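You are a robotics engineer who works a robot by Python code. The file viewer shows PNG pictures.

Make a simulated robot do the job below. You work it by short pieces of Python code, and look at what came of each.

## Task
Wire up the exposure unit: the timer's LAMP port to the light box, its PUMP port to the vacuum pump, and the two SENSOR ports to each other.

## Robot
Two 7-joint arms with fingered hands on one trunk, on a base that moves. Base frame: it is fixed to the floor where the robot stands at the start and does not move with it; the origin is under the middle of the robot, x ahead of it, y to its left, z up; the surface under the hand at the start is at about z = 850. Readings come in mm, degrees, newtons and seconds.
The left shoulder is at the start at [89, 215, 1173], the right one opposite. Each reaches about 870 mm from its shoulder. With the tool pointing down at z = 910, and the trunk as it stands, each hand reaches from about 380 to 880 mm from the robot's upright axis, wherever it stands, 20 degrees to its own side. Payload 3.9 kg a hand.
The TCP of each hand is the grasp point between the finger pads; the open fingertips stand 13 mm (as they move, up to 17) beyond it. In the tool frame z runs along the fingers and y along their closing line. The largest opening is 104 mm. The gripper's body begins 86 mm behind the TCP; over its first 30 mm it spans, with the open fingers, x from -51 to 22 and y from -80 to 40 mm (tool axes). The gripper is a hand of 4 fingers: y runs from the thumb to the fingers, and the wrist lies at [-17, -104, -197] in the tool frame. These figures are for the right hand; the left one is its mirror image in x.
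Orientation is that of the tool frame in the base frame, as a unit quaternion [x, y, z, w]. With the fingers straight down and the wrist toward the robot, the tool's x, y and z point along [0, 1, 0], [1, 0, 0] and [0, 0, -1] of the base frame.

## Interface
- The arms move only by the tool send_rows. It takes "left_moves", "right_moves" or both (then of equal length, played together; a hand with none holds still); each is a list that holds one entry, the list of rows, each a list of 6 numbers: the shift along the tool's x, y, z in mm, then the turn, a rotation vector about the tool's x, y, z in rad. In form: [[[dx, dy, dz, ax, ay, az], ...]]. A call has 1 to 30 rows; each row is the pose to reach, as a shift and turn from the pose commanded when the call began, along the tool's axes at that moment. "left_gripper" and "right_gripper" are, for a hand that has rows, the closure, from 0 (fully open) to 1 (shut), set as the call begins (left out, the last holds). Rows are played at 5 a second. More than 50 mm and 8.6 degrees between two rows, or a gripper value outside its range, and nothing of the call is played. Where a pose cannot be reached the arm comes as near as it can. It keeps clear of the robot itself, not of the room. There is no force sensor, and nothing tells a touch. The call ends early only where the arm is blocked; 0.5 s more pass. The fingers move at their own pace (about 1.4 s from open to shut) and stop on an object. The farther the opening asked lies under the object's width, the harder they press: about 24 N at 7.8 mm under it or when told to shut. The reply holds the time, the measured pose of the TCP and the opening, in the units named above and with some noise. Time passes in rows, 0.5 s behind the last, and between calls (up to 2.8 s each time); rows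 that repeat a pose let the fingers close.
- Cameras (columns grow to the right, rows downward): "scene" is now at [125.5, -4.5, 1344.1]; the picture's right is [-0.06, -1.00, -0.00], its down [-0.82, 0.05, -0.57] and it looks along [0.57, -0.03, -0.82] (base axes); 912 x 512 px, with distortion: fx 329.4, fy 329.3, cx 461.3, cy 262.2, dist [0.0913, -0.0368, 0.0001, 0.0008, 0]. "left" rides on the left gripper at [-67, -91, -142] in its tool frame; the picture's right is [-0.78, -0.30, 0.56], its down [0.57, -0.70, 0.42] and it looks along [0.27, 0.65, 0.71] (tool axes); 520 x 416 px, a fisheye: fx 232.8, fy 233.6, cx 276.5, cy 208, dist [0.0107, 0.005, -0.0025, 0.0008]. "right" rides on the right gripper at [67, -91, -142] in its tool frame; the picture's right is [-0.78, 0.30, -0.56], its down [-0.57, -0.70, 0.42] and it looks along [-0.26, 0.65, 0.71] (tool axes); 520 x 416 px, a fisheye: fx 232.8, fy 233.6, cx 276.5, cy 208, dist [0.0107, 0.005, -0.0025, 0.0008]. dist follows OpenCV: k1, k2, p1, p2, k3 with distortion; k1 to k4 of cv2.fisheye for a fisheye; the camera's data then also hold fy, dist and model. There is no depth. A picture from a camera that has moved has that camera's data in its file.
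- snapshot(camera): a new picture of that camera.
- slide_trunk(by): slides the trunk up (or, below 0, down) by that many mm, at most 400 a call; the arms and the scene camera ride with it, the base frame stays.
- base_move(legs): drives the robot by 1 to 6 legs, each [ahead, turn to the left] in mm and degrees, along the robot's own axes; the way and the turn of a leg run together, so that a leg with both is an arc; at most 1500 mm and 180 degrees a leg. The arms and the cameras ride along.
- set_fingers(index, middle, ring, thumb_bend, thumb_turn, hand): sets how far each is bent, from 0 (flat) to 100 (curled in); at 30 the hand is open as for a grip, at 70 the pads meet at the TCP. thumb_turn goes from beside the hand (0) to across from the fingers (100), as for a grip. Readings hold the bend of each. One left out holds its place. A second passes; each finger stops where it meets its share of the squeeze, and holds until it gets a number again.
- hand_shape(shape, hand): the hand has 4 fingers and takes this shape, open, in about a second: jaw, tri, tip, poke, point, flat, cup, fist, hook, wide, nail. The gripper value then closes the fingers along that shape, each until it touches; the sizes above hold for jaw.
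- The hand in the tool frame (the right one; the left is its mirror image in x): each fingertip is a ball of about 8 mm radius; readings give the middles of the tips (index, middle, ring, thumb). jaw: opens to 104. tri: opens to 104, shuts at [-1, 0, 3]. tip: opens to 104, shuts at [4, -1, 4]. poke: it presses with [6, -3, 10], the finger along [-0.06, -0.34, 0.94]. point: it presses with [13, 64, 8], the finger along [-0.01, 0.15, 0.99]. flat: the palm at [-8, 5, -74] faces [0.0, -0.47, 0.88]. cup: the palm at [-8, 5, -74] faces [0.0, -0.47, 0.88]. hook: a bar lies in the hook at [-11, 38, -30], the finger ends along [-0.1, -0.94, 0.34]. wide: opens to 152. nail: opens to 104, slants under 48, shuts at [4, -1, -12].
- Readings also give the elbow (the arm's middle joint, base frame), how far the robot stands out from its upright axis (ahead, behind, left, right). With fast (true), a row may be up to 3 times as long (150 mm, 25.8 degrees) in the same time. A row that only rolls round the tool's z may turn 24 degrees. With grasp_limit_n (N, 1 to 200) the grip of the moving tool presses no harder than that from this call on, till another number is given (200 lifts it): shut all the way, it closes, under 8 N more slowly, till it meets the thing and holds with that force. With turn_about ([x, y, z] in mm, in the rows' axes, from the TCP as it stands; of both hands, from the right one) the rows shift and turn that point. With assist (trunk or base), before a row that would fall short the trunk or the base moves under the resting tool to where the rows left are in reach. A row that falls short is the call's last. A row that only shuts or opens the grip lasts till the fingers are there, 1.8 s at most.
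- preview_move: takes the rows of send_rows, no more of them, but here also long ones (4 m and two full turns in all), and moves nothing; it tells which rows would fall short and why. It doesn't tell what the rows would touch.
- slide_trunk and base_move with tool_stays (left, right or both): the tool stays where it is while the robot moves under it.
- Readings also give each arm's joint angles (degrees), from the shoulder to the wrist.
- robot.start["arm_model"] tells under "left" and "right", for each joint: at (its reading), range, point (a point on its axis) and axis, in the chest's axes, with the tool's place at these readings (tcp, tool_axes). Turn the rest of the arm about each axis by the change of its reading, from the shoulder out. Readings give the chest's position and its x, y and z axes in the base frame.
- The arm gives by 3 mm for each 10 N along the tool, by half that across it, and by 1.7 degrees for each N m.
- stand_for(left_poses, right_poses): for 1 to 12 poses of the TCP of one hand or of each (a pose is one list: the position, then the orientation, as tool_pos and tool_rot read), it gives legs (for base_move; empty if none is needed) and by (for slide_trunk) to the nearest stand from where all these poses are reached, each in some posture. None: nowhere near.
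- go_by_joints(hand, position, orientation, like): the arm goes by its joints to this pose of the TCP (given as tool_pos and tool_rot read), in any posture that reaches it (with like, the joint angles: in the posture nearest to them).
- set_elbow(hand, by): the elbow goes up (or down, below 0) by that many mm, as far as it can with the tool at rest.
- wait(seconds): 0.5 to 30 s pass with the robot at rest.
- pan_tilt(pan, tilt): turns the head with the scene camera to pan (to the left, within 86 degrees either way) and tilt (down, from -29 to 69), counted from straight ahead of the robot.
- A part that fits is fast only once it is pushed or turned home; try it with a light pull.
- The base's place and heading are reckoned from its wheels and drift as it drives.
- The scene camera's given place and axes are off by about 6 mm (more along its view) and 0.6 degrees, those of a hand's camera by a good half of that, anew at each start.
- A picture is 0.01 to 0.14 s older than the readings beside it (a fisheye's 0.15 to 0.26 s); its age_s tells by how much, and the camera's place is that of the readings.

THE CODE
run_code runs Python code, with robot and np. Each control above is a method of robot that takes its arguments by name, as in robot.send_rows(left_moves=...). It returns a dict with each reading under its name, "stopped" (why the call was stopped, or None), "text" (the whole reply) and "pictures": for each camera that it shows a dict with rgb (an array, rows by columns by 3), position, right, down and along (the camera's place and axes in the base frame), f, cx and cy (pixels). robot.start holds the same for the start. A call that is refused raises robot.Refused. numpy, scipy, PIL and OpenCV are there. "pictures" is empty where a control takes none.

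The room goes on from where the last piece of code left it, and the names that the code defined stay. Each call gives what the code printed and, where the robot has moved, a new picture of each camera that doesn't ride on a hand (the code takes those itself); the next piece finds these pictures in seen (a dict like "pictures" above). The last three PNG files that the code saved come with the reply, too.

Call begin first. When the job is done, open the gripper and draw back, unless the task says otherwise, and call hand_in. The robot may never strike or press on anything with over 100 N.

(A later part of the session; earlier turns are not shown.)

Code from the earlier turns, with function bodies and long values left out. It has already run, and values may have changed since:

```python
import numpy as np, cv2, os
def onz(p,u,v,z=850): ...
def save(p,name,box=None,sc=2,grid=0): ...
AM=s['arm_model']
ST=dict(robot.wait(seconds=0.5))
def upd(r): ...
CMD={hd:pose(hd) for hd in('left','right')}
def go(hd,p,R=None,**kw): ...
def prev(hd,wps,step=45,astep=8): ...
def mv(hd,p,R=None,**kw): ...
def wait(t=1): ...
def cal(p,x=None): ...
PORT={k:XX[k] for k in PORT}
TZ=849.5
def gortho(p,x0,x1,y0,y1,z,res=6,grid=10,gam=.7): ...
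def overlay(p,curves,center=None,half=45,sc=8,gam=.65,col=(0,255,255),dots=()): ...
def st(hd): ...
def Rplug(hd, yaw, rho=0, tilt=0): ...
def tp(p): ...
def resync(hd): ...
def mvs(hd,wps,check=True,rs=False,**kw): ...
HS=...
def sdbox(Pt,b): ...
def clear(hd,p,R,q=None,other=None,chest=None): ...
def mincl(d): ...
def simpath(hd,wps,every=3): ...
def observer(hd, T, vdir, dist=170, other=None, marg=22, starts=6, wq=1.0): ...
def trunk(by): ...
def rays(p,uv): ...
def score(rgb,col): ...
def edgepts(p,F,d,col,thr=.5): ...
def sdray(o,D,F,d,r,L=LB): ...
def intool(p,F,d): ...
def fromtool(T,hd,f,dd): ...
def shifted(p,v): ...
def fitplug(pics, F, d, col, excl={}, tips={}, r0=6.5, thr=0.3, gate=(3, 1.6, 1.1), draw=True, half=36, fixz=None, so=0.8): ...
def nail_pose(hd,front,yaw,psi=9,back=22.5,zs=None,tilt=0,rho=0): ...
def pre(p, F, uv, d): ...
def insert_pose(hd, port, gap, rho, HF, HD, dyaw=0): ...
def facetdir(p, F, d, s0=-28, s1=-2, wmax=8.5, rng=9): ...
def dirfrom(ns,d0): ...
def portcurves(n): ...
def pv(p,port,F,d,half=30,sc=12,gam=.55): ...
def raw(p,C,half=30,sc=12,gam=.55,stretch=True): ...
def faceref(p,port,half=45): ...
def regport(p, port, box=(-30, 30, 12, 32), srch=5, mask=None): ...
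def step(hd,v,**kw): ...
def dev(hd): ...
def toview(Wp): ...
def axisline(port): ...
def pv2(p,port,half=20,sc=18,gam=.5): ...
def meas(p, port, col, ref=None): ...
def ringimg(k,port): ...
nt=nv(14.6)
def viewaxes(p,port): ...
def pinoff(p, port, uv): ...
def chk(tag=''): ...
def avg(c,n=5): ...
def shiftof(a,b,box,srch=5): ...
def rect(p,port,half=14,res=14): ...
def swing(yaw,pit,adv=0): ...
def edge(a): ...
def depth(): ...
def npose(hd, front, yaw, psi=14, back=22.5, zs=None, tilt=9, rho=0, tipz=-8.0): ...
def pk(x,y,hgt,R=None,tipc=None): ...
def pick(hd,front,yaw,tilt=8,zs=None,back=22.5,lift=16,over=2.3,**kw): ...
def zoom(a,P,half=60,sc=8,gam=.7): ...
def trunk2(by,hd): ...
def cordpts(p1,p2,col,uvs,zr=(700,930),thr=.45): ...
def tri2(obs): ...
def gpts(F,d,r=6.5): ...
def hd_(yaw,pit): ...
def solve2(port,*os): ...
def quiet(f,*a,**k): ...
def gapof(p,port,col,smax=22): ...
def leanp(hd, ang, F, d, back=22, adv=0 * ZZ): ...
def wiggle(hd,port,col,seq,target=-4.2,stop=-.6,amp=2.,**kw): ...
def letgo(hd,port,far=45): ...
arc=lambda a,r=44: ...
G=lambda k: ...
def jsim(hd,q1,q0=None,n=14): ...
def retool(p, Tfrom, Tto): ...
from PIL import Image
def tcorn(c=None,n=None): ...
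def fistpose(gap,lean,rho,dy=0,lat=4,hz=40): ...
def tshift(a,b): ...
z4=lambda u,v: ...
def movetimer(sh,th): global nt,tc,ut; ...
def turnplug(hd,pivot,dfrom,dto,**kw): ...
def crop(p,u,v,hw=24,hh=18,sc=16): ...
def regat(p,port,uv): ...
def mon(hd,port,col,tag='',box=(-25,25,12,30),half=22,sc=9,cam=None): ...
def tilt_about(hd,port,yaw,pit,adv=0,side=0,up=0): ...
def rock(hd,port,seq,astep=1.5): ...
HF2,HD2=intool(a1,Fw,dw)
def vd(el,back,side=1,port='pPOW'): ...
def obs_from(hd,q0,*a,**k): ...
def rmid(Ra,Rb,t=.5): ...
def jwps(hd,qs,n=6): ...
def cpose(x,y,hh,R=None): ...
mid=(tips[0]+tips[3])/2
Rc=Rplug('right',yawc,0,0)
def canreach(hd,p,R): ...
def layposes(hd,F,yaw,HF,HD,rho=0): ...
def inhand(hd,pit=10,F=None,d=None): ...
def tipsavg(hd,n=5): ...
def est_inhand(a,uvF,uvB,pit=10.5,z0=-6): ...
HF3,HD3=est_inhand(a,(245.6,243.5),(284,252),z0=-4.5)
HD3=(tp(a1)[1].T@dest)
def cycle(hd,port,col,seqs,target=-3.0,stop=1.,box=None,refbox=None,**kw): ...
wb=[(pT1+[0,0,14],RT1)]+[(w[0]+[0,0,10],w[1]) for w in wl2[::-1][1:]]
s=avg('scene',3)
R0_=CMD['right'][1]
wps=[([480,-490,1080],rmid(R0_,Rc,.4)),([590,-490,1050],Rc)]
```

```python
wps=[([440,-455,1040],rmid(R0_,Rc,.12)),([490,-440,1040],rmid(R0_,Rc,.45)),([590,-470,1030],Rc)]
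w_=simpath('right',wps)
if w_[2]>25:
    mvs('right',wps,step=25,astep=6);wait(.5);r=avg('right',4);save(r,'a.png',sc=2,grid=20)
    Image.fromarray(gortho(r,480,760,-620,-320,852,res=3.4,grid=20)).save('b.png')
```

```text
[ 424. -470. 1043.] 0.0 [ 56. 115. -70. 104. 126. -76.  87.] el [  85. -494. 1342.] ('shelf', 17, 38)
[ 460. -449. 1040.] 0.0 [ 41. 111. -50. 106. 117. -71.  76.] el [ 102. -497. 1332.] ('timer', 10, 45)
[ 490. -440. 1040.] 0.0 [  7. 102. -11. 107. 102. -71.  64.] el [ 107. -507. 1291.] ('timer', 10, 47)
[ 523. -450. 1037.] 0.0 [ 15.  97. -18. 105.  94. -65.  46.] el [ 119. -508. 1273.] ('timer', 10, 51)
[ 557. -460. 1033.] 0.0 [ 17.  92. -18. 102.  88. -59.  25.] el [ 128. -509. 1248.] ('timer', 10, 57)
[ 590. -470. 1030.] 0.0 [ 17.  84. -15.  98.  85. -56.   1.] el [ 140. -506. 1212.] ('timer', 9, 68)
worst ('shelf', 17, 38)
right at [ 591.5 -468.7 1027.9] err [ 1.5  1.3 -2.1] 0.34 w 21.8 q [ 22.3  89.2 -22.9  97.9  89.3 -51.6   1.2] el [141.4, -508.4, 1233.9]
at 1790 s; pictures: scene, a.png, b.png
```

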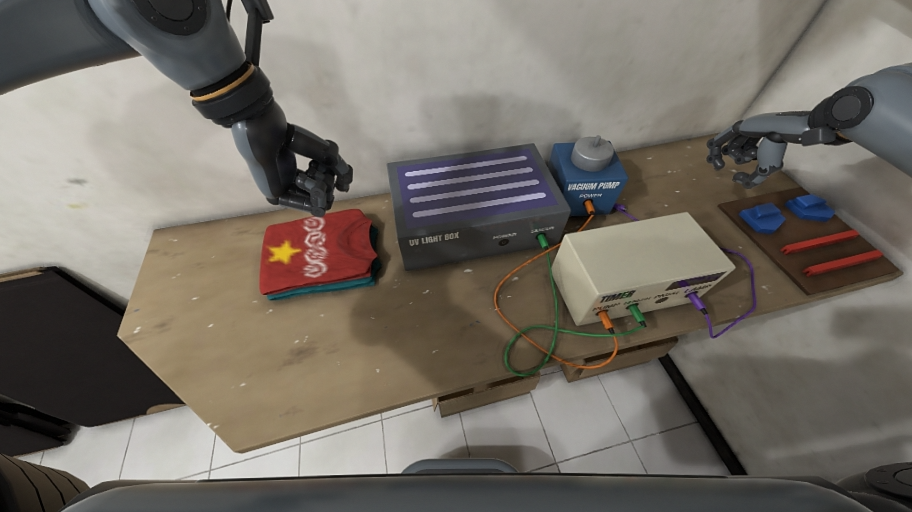

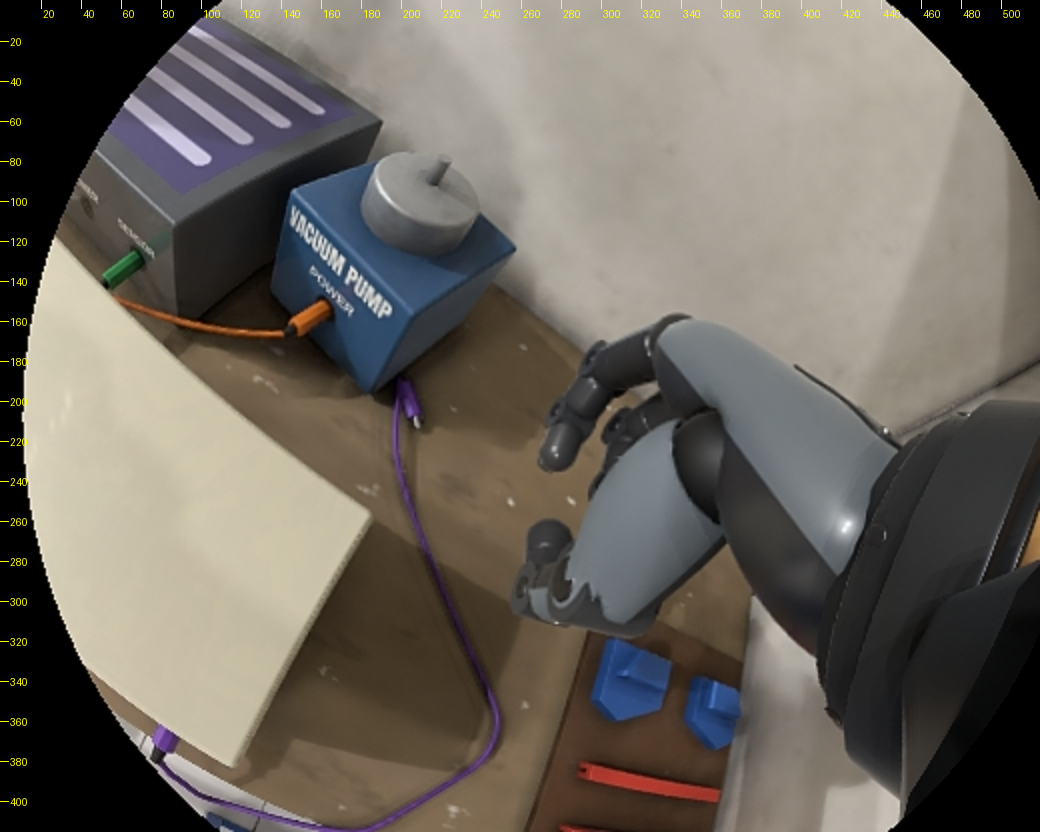

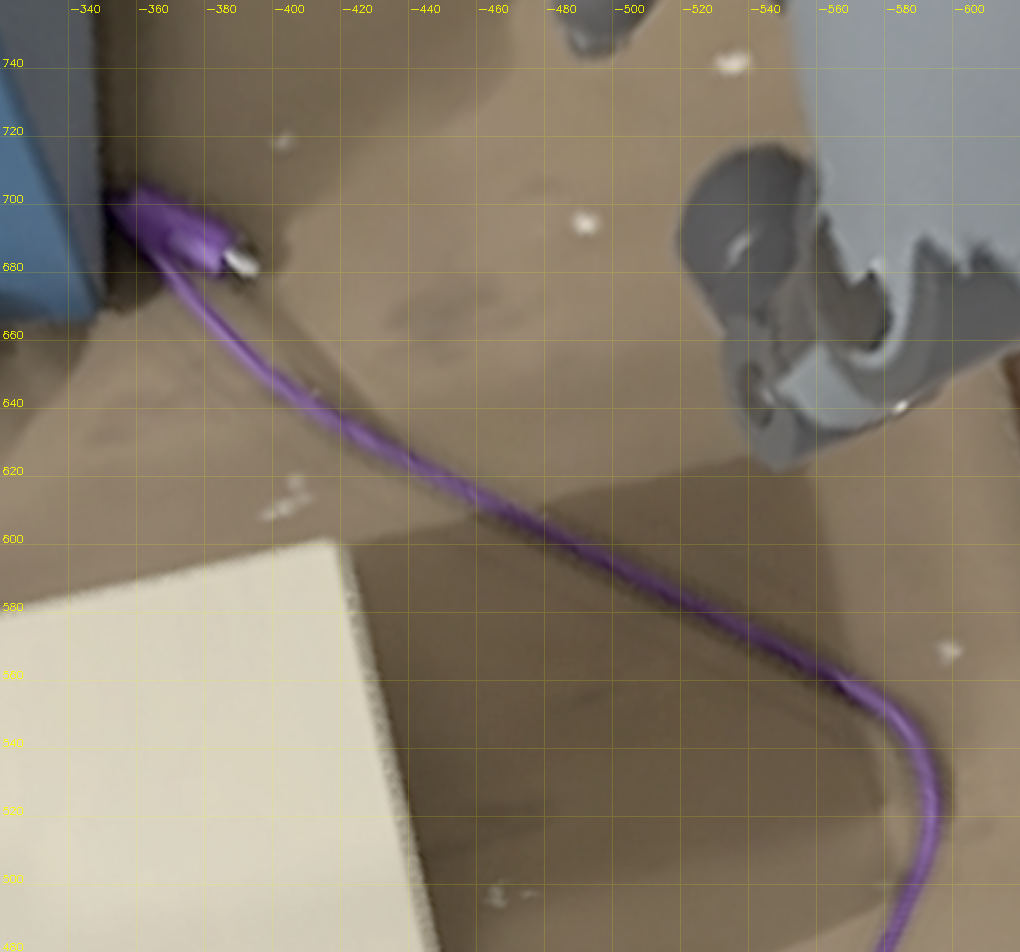

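```python
import linecache
rA=r
upd(robot.hand_shape(shape='tip',hand='right'));resync('right')
go('right',CMD['right'][0],hold=8,grip=.965,grasp_limit_n=10,verbose=False);wait(1.5);st('right')
tips=np.array(ST['right_fingertips']);mid=(tips[0]+tips[3])/2;lc=tips[0]-tips[3];off=np.degrees(np.arctan2(lc[0],lc[1]));print(mid,lc,off)
for P_,yw in(((648,-402),104),((655,-395),100),((660,-480),110),((665,-565),110),((690,-560),120)):
    R_=Rplug('right',yw,0,0);c=clear('right',cpose(*P_,0,R_),R_);print(P_,{k:(int(v.argmin()),round(float(v.min()),1)) for k,v in c.items() if v.min()<35})
Rv=Rplug('right',75,0,0);pv=np.array([700,-480,960.]);c=clear('right',pv,Rv);print({k:(int(v.argmin()),round(float(v.min()),1)) for k,v in c.items() if v.min()<60})
mvs('right',[([660,-480,1010],rmid(Rc,Rv)),(pv,Rv)],step=20);wait(.6);rB=avg('right',4)
Image.fromarray(np.hstack([gortho(x,590,730,-480,-330,852,res=4.5,grid=10) for x in(rA,rB)])).save('b.png');save(rB,'a.png',sc=2,grid=20)
print(cal(rA)['position'],cal(rB)['position'])
```

```text
right [ 590.6 -468.5 1030.3] w 4.9 [[7.9, 8.7, 4.3], [-11.1, -2.3, -46.3], [-29.7, -7.5, -53.9], [0.1, -10.8, 3.2]] [69.0, 93.0, 95.0, 68.0, 100.0]
[ 4.  -1.1  3.8] [ 7.8 19.5  1.1] 21.80140948635181
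(648, -402) {'timer': (1, 4.1), 'pump': (3, 25.9), 'table': (10, -2.2)}
(655, -395) {'timer': (1, 5.8), 'pump': (3, 21.0), 'table': (10, -2.2)}
(660, -480) {'timer': (11, 13.3), 'table': (10, -2.2)}
(665, -565) {'table': (10, -2.2), 'board': (5, -5.0)}
(690, -560) {'table': (10, -2.2), 'board': (8, 1.7)}
{}
right at [ 701.  -480.6  958.7] err [ 1.  -0.6 -1.3] 0.57 w 4.9 q [ 43.   64.4 -41.3  72.2  56.8 -53.9  32.7] el [245.3, -450.8, 1163.1]
[ 485.1 -423.2 1175.3] [ 628.5 -394.3 1105.3]
at 1801 s; pictures: scene, b.png, a.png
```

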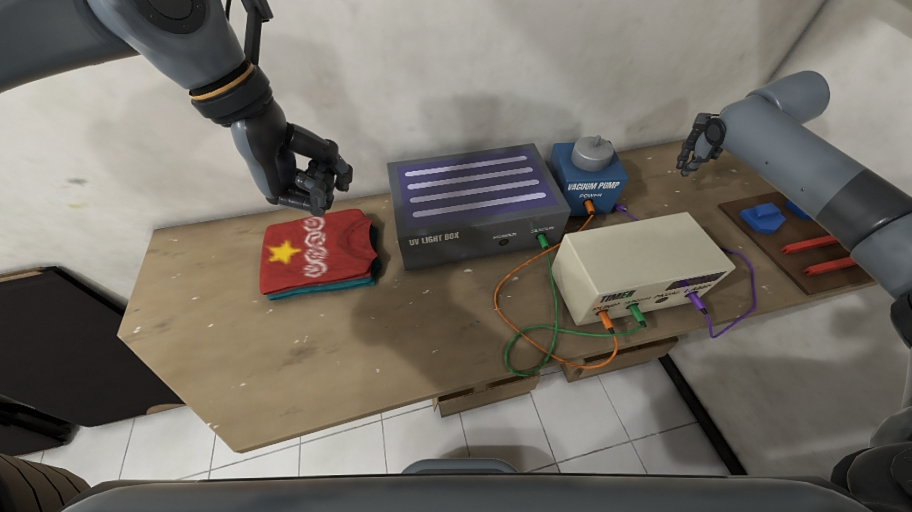

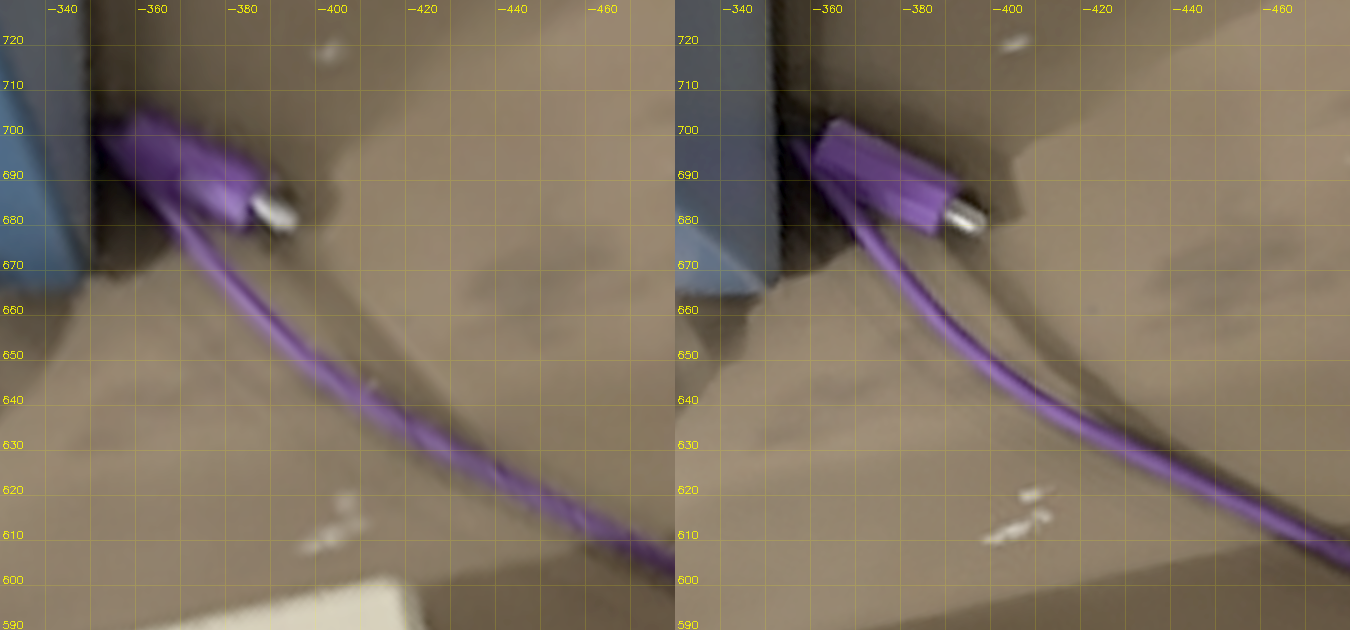

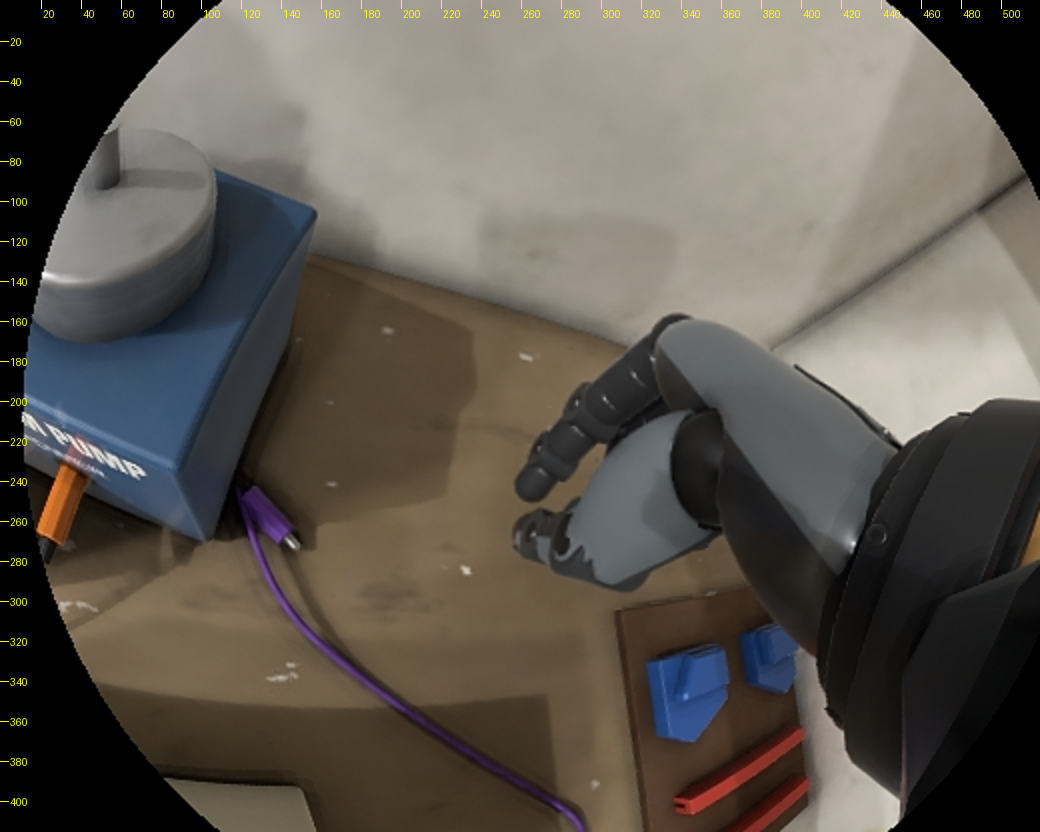

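```python
print(HS)
for yw in(50,60,70,80,90,100,110):
    R_=Rplug('right',yw,0,0);out=[]
    for P_ in((653,-395),(660,-430),(670,-470),(680,-510),(690,-545)):
        c=clear('right',cpose(*P_,3,R_),R_);c.pop('table');out.append(mincl(c))
    print(yw,out)
```

```text
[[ -17. -104. -197.   62.]
 [ -17.  -64. -143.   44.]
 [ -13.  -25. -105.   37.]
 [ -13.   20.  -80.   37.]
 [ -12.   38.  -40.   26.]
 [ -30.   25.  -25.   20.]
 [   4.   24.  -12.   17.]
 [   8.  -36.  -65.   20.]
 [   0.  -36.  -25.   17.]
 [   0.  -20.   -6.   14.]
 [   0.   15.    0.   14.]
 [  67.  -91. -142.   27.]
 [  30.  -78. -145.   18.]]
50 [('timer', 1, 12), ('timer', 1, 11), ('timer', 1, 20), ('board', 5, 22), ('board', 5, -14)]
60 [('timer', 1, 8), ('timer', 1, 7), ('timer', 1, 22), ('board', 5, 21), ('board', 5, -10)]
70 [('timer', 1, 5), ('timer', 1, 6), ('timer', 1, 28), ('board', 5, 23), ('board', 5, -3)]
80 [('timer', 1, 4), ('timer', 1, 8), ('timer', 11, 26), ('board', 5, 27), ('board', 5, 5)]
90 [('timer', 1, 4), ('timer', 1, 14), ('timer', 11, 15), ('timer', 11, 24), ('board', 5, 12)]
100 [('timer', 1, 6), ('timer', 11, 9), ('timer', 11, 10), ('timer', 11, 29), ('board', 5, 20)]
110 [('timer', 11, 8), ('timer', 11, 8), ('timer', 11, 12), ('timer', 11, 41), ('board', 8, 22)]
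at 1801 s; pictures: none, as the robot has not moved
```

```python
Rc=Rplug('right',98,0,0)
mvs('right',[(cpose(680,-440,90),rmid(Rv,Rc,.7)),(cpose(655,-398,60),Rc),(cpose(652,-396,20),Rc)],step=10,astep=4,verbose=False);wait(.6);D0=dev('right')[0];print(D0)
a0=avg('right',4);T_=tp(a0)
Image.fromarray(overlay(a0,[np.array([T_[0]+T_[1]@t-[0,0,8],np.r_[(T_[0]+T_[1]@t)[:2],TZ+10]]) for t in(tips[0],tips[3])],center=np.array([652,-396,TZ+8.]),half=60,sc=8)).save('a.png');save(a0,'b.png')
```

```text
[ 0.9 -3.2  2.1]
at 1806 s; pictures: scene, a.png, b.png
```

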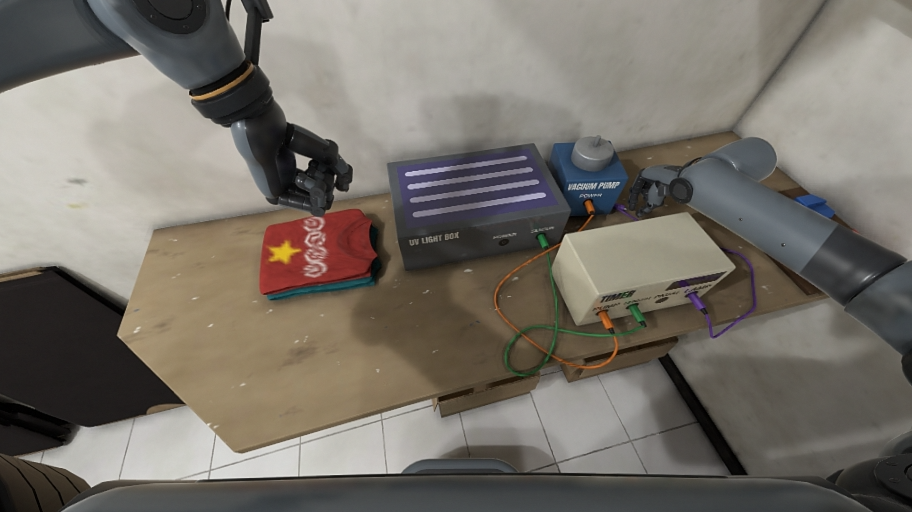

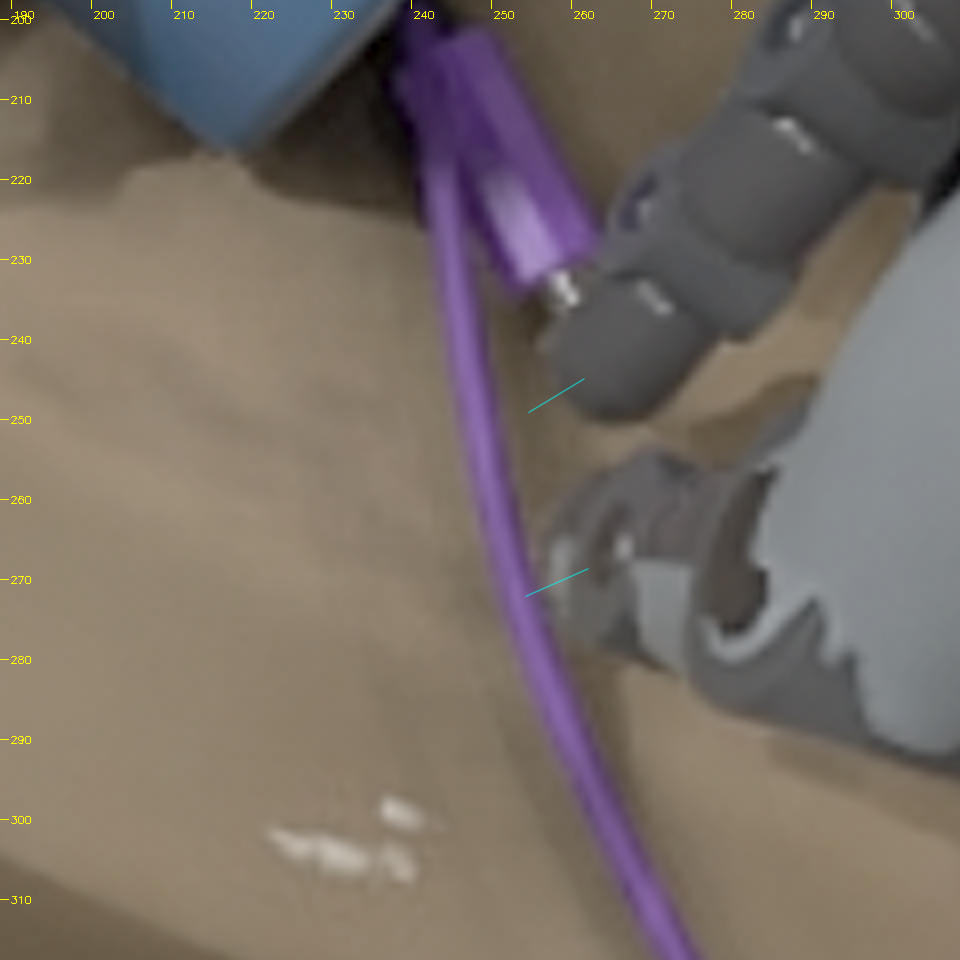

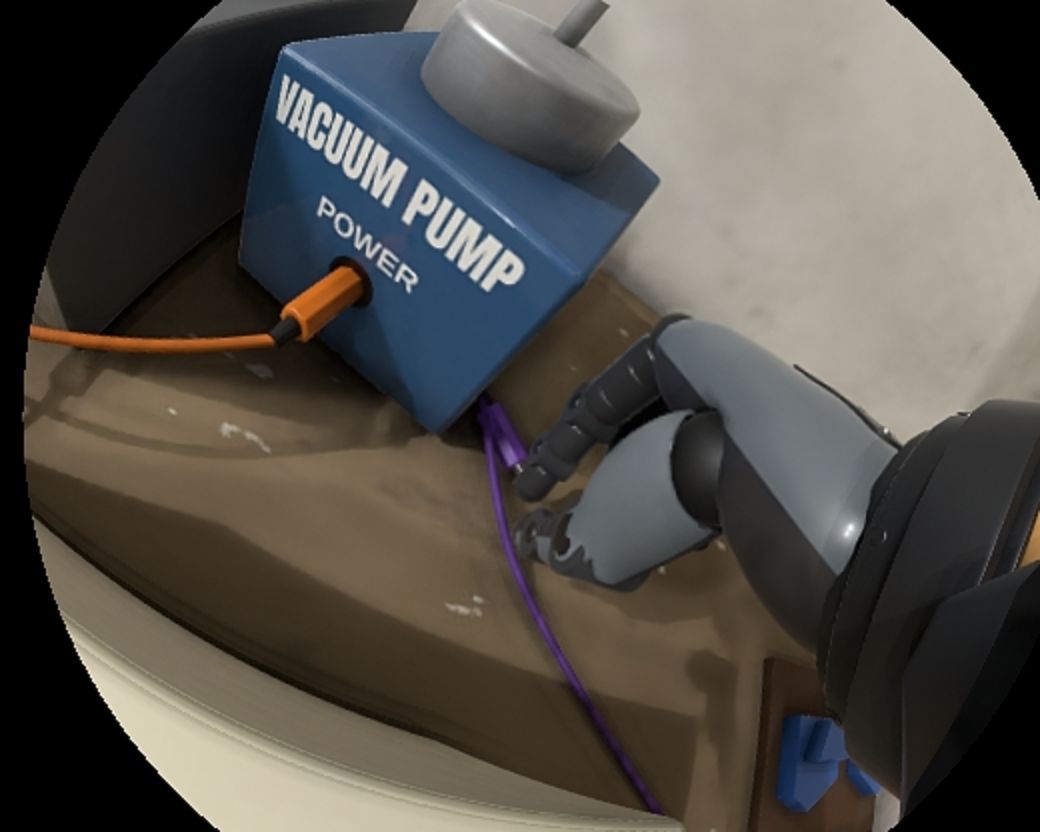

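```python
e=np.array([1.0,-1.0,0])
for hh in(9,5,3,1.5,0.3,-1,-2.2):
    go('right',cpose(652,-396,hh)-e,Rc,step=2,verbose=False);wait(.5);d_=dev('right')[0]-D0;print(hh,d_)
    if d_[2]>1.7 and hh<4: break
a0=avg('right',2)
go('right',CMD['right'][0]+[0,-30,0],step=4,verbose=False);wait(.5);print(dev('right')[0]-D0);st('right')
a1=avg('right',3);save(a0,'a.png',(170,140,350,350),4);save(a1,'b.png',(130,110,350,350),4)
```

```text
9 [-1.   1.1 -1.5]
5 [-1.3  0.8 -1.5]
3 [-0.2 -0.2 -0.7]
1.5 [-0.3 -0.2  0.5]
0.3 [-0.1 -0.4  2.1]
[0.5 3.5 1.7]
right [ 654.2 -428.   865.5] w 3.3 [[7.9, 8.7, 4.3], [-11.1, -2.3, -46.3], [-29.7, -7.5, -53.9], [-0.2, -10.9, 2.9]] [69.0, 93.0, 95.0, 69.0, 100.0]
at 1815 s; pictures: scene, a.png, b.png
```

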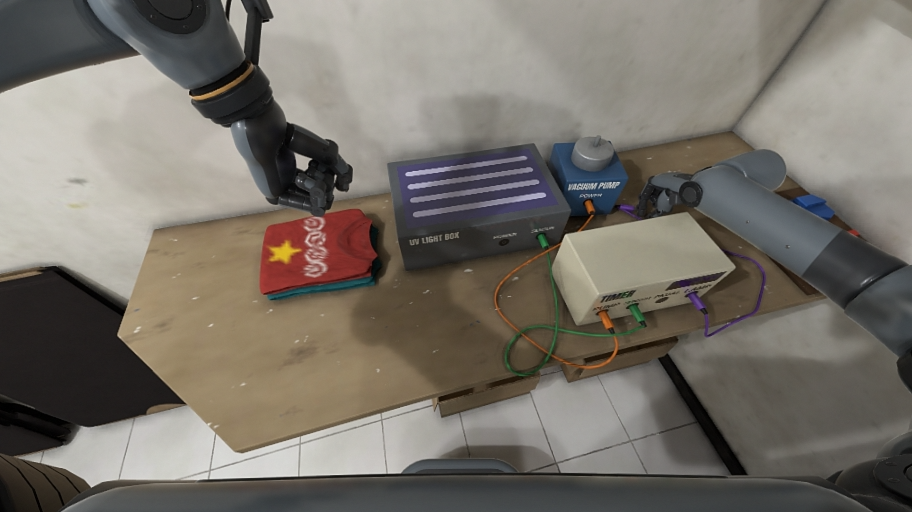

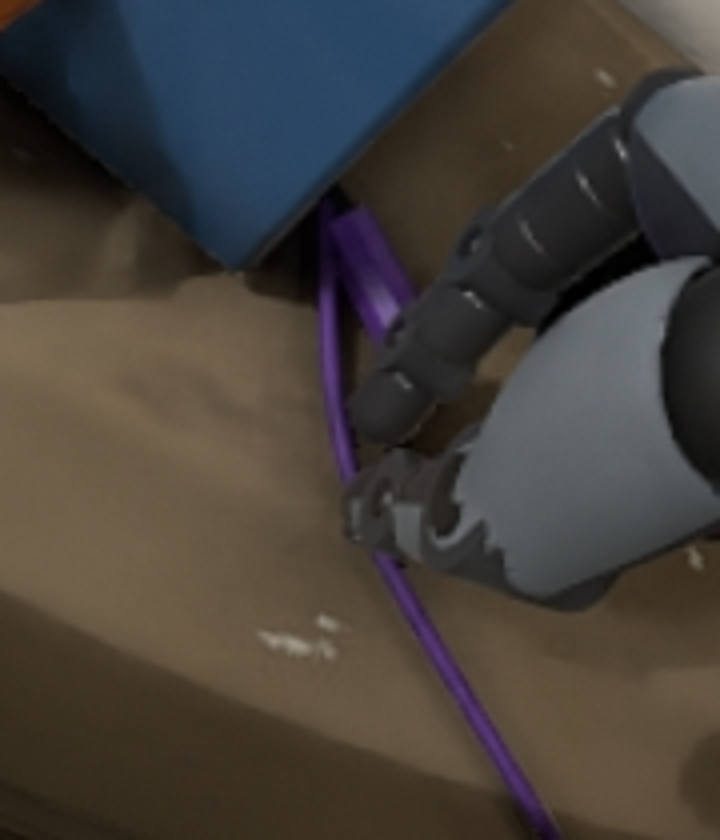

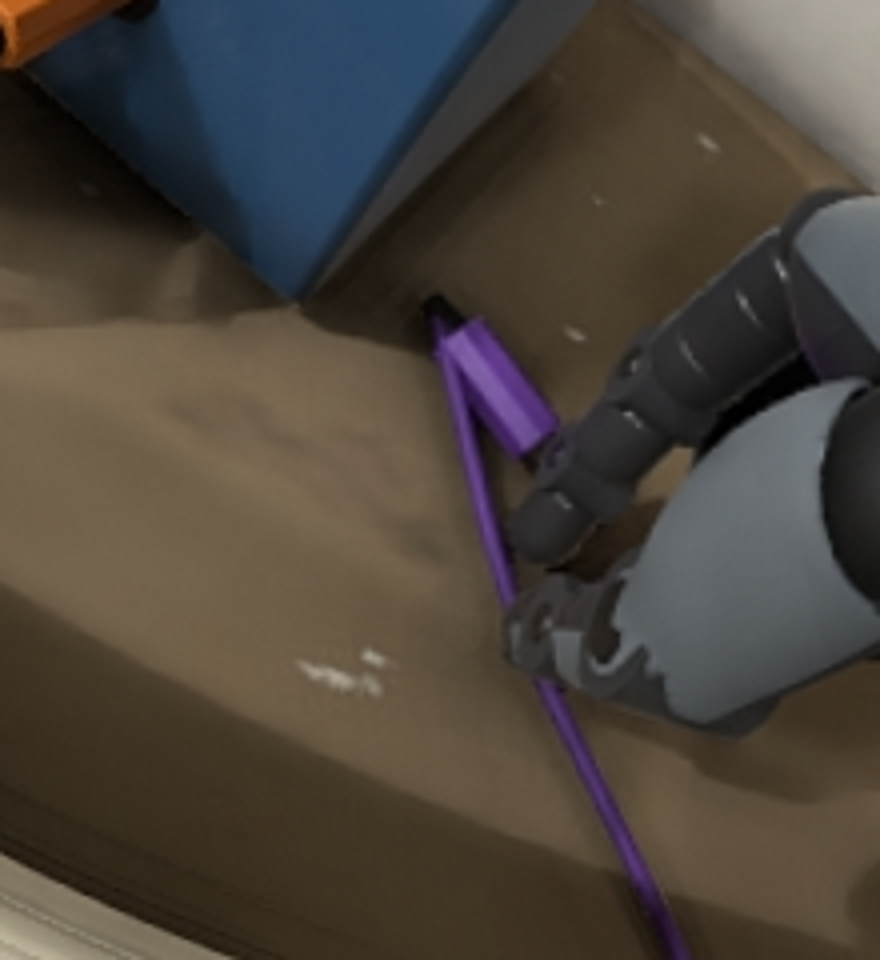

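```python
go('right',CMD['right'][0]+[25,-35,0],step=4,verbose=False);wait(.5);print(dev('right')[0]-D0);st('right')
a1=avg('right',3);save(a1,'a.png');Image.fromarray(gortho(a1,520,760,-640,-340,853,res=3.4,grid=20)).save('b.png')
```

```text
[-0.5  1.7  2.6]
right [ 677.6 -465.   866. ] w 1.9 [[7.9, 8.7, 4.3], [-11.1, -2.3, -46.3], [-29.7, -7.5, -53.9], [-0.2, -10.1, 2.7]] [69.0, 93.0, 95.0, 70.0, 100.0]
at 1818 s; pictures: scene, a.png, b.png
```

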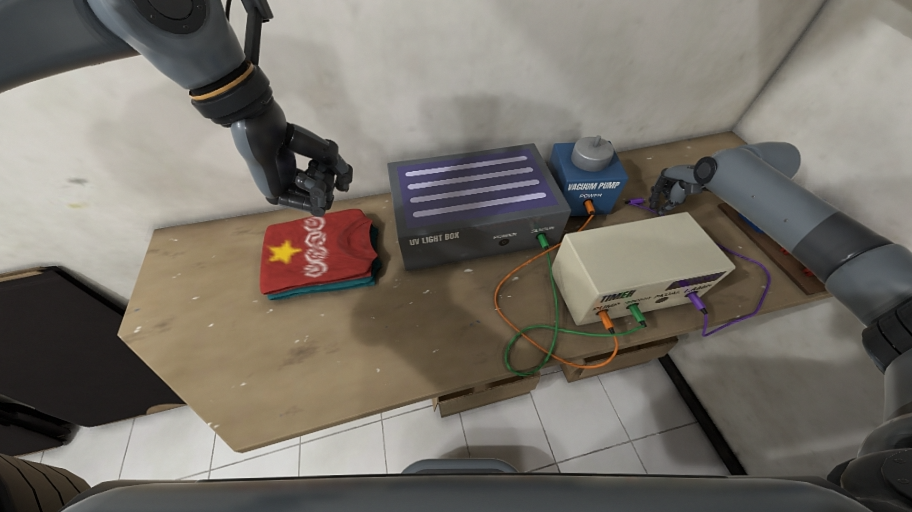

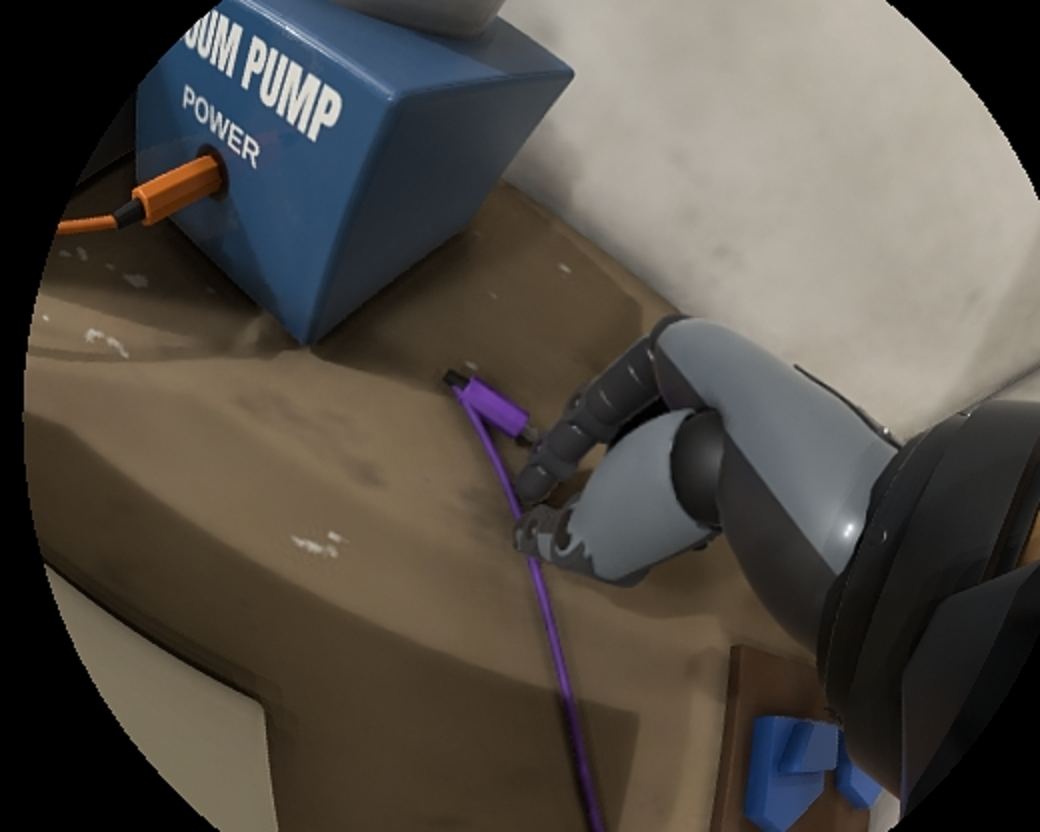

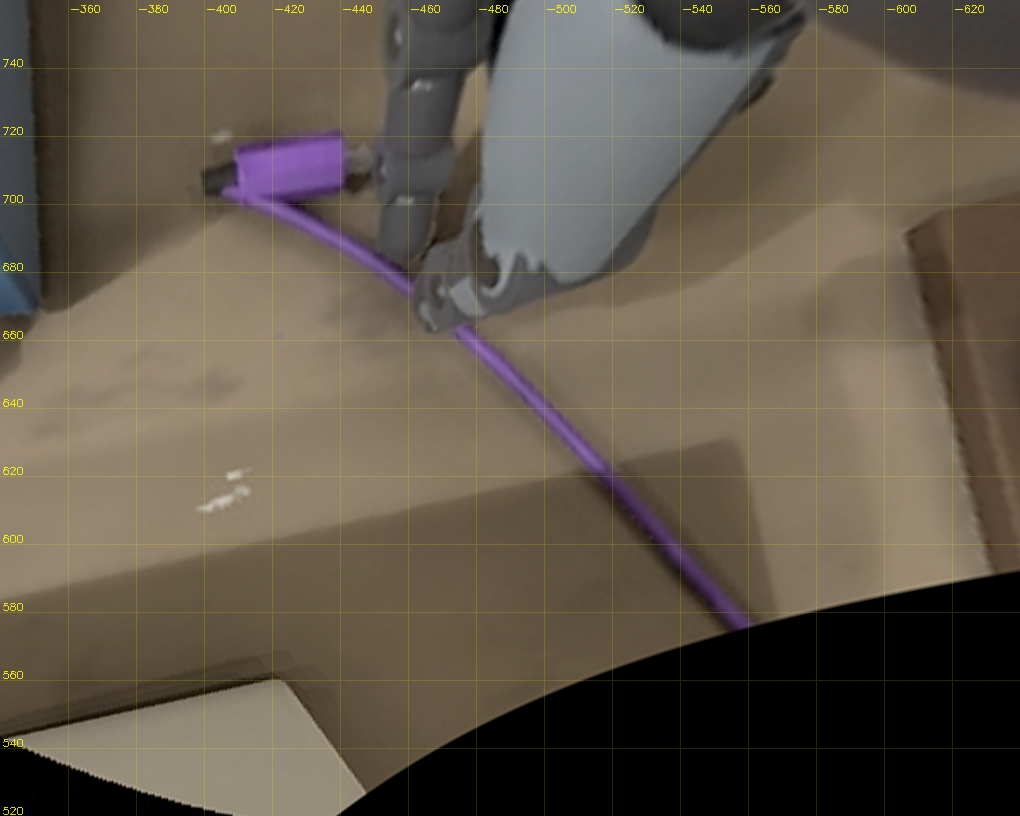

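```python
go('right',CMD['right'][0]+[5,-25,0],step=4,verbose=False)
go('right',CMD['right'][0]+[-30,-35,0],step=4,verbose=False);wait(.5);print(dev('right')[0]-D0);st('right')
a1=avg('right',3);save(a1,'a.png');Image.fromarray(gortho(a1,520,760,-640,-340,853,res=3.4,grid=20)).save('b.png')
```

```text
[-0.   1.7  1.1]
right [ 652.8 -525.1  864.9] w 5.0 [[7.9, 8.7, 4.3], [-11.1, -2.3, -46.3], [-29.7, -7.5, -53.9], [-0.6, -11.2, 2.7]] [69.0, 93.0, 95.0, 68.0, 100.0]
at 1823 s; pictures: scene, a.png, b.png
```

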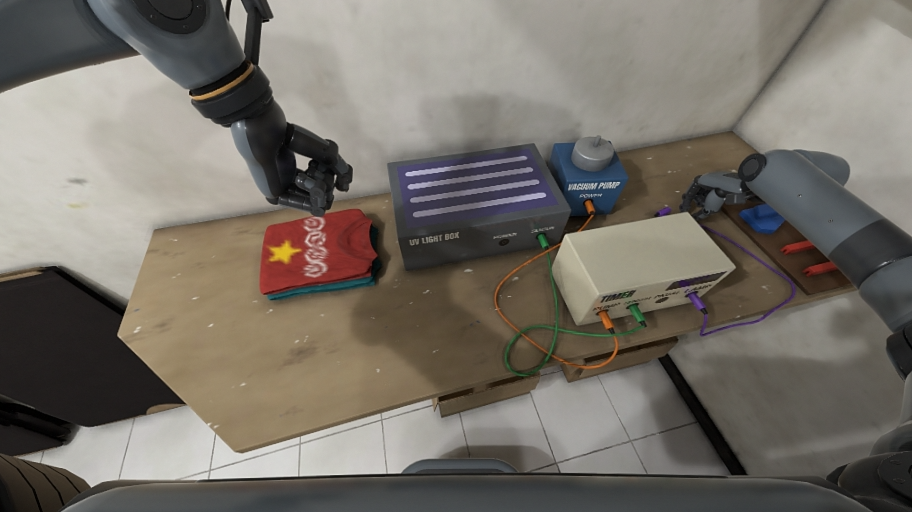

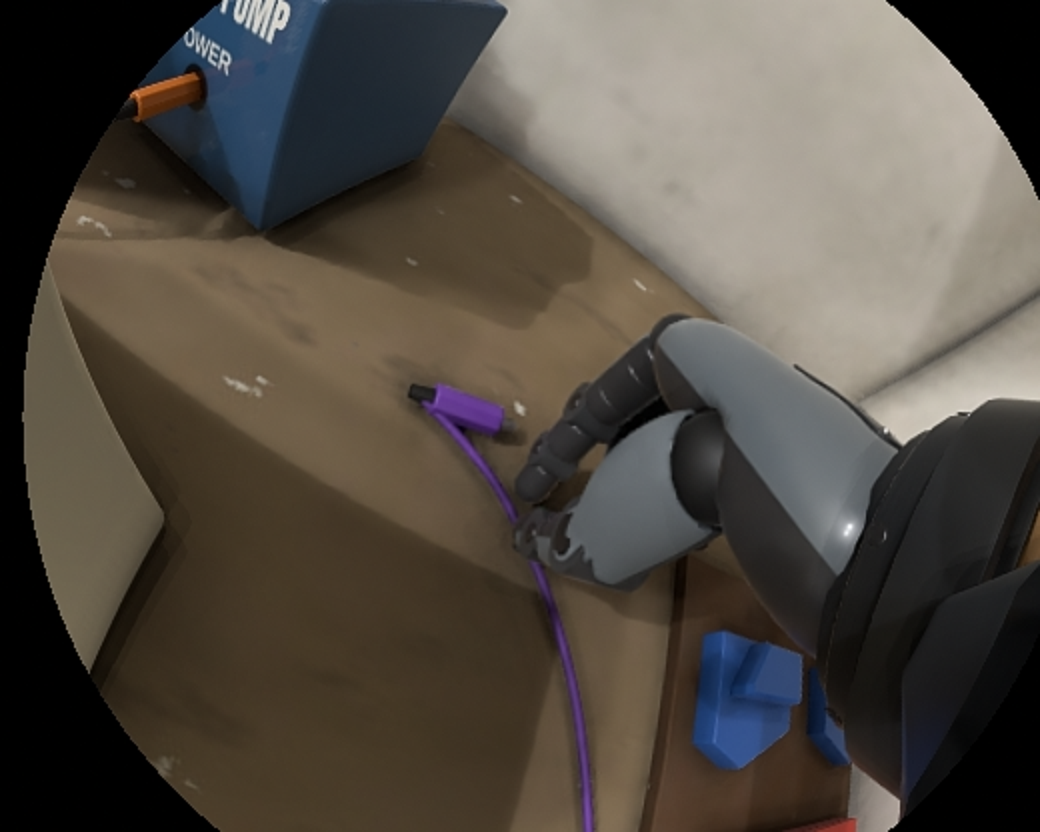

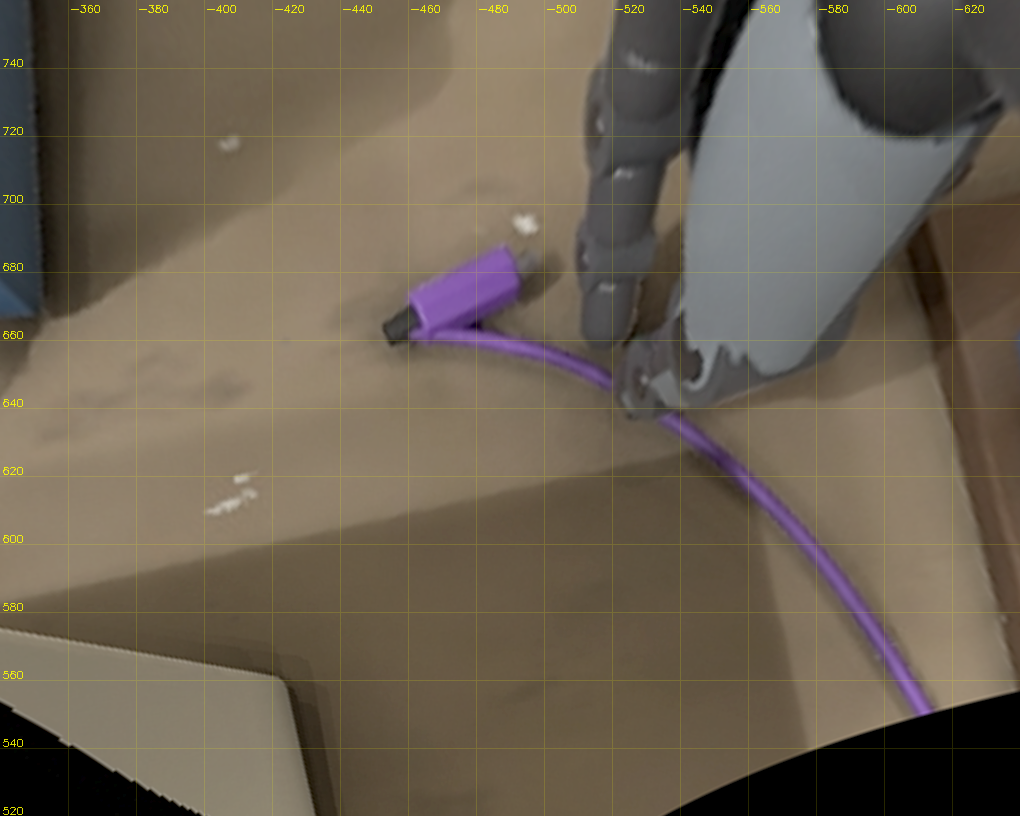

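```python
go('right',CMD['right'][0]+[0,0,12],step=3,verbose=False);go('right',CMD['right'][0]+[0,0,45],step=10,verbose=False)
upd(robot.hand_shape(shape='nail',hand='right'));resync('right');go('right',CMD['right'][0],hold=7,grip=.77,verbose=False);wait(1);st('right')
mv('right',[700,-540,935],Rplug('right',90,0,0),step=12);wait(.6)
a1=avg('right',4);save(a1,'a.png');Image.fromarray(gortho(a1,620,730,-550,-420,855,res=8,grid=10)).save('b.png');print(cal(a1)['position'])
```

```text
right [ 652.4 -524.9  920.3] w 25.1 [[8.6, 19.3, -12.1], [-11.8, -3.2, -44.8], [-29.7, -7.5, -53.9], [0.9, -21.3, -12.8]] [72.0, 93.0, 95.0, 50.0, 100.0]
right at [ 700.5 -541.   935.4] err [ 0.5 -1.   0.4] 0.61 w 25.1 q [ 48.4  59.6 -38.9  49.6  77.7 -50.2  -8.4] el [272.2, -434.4, 1166.3]
[ 608.4 -473.8 1083.3]
at 1834 s; pictures: scene, a.png, b.png
```

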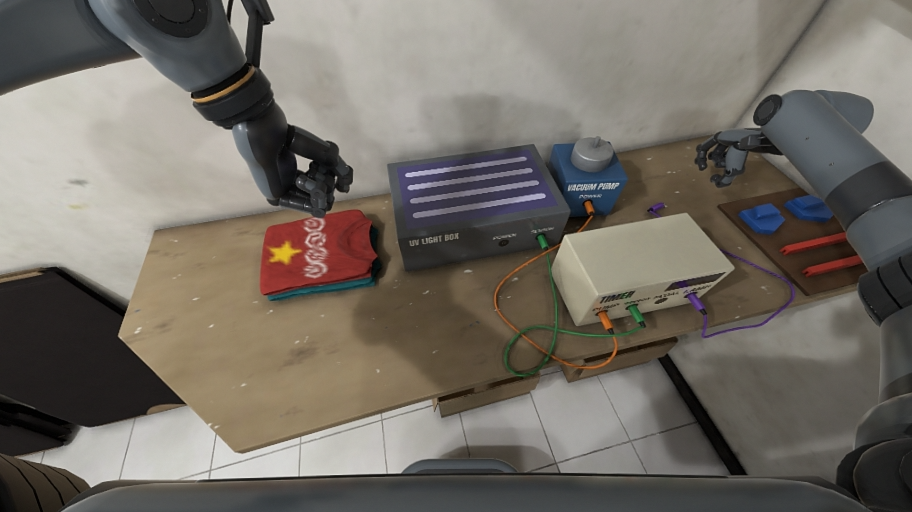

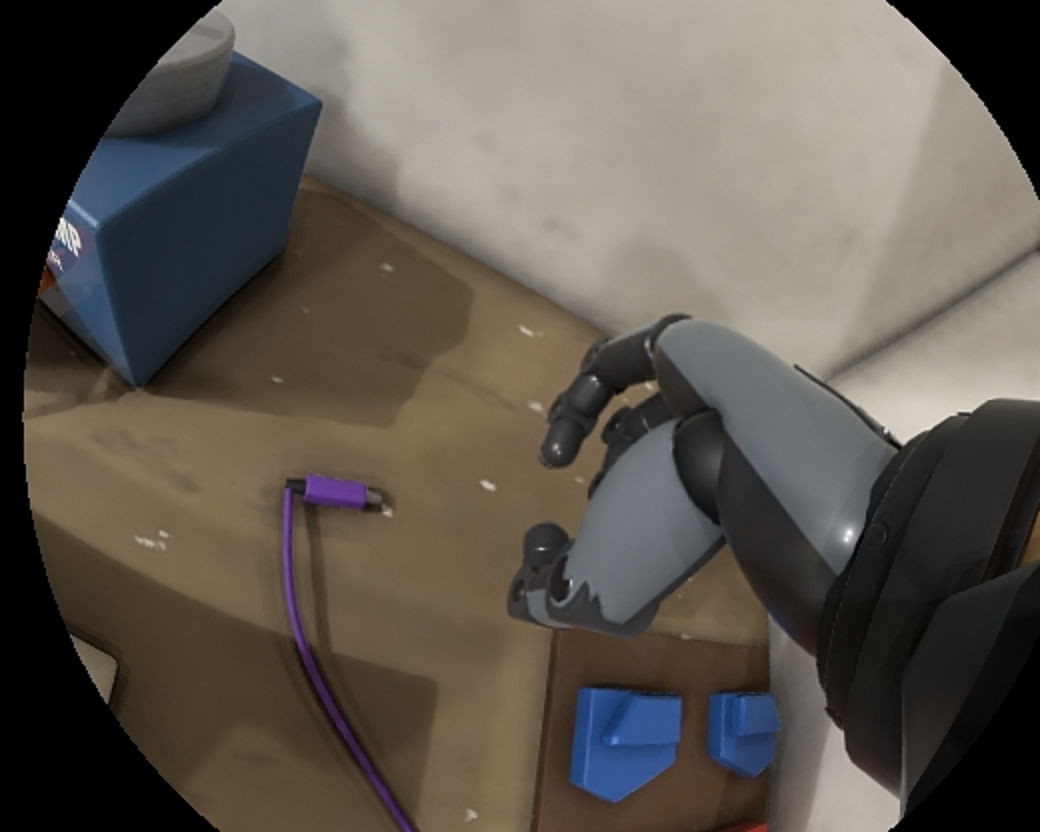

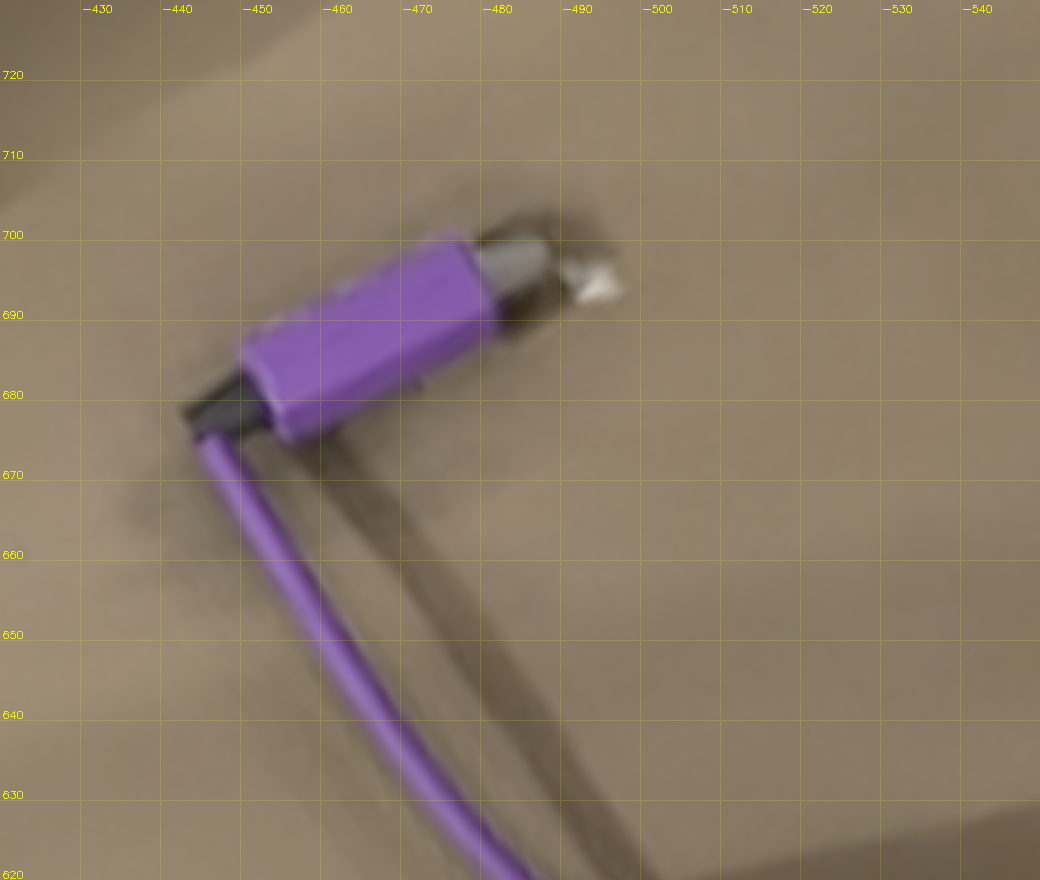

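```python
s=avg('scene',3);save(s,'a.png',box=(640,190,840,360),sc=5,grid=10)
pts=[PORT['tLAMP']-42*nt]+[onz(cal(s),*uv,z) for uv,z in(((703,336),875),((745,330),858),((775,315),852),((793,291),852),((777,270),852),((735,255),852))]+[np.array([620,-483,853.]),np.array([677,-444,855.])]
pts=np.array(pts);print(np.round(pts),np.linalg.norm(np.diff(pts,axis=0),axis=1).sum())
B2=np.array([681,-452.8]);yw=116.5
p,R=npose('right',B2,yw,tilt=8,back=16,psi=12);c=clear('right',p,R);print(p,{k:(int(v.argmin()),round(float(v.min()),1)) for k,v in c.items() if v.min()<40});print(canreach('right',p,R))
print(np.array(AM['right']['range']),np.array(AM['left']['range']))
```

```text
[[ 385. -427.  898.]
 [ 358. -423.  875.]
 [ 377. -513.  858.]
 [ 410. -587.  852.]
 [ 461. -649.  852.]
 [ 510. -645.  852.]
 [ 549. -582.  852.]
 [ 620. -483.  853.]
 [ 677. -444.  855.]] 606.2578938339354
[ 689.4 -470.1  847. ] {'timer': (11, 22.3), 'table': (10, -17.0)}
legs: [[0.0, -45.0], [106.1, 0.0], [0.0, 45.0]] by: -100.0
[[ -66.  170.]
 [ -23.  147.]
 [-147.  147.]
 [   2.  144.]
 [-164.  164.]
 [-115.  115.]
 [-172.  172.]] [[ -66.  170.]
 [ -23.  147.]
 [-147.  147.]
 [   2.  144.]
 [-164.  164.]
 [-115.  115.]
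 [-172.  172.]]
at 1834 s; pictures: scene, a.png
```

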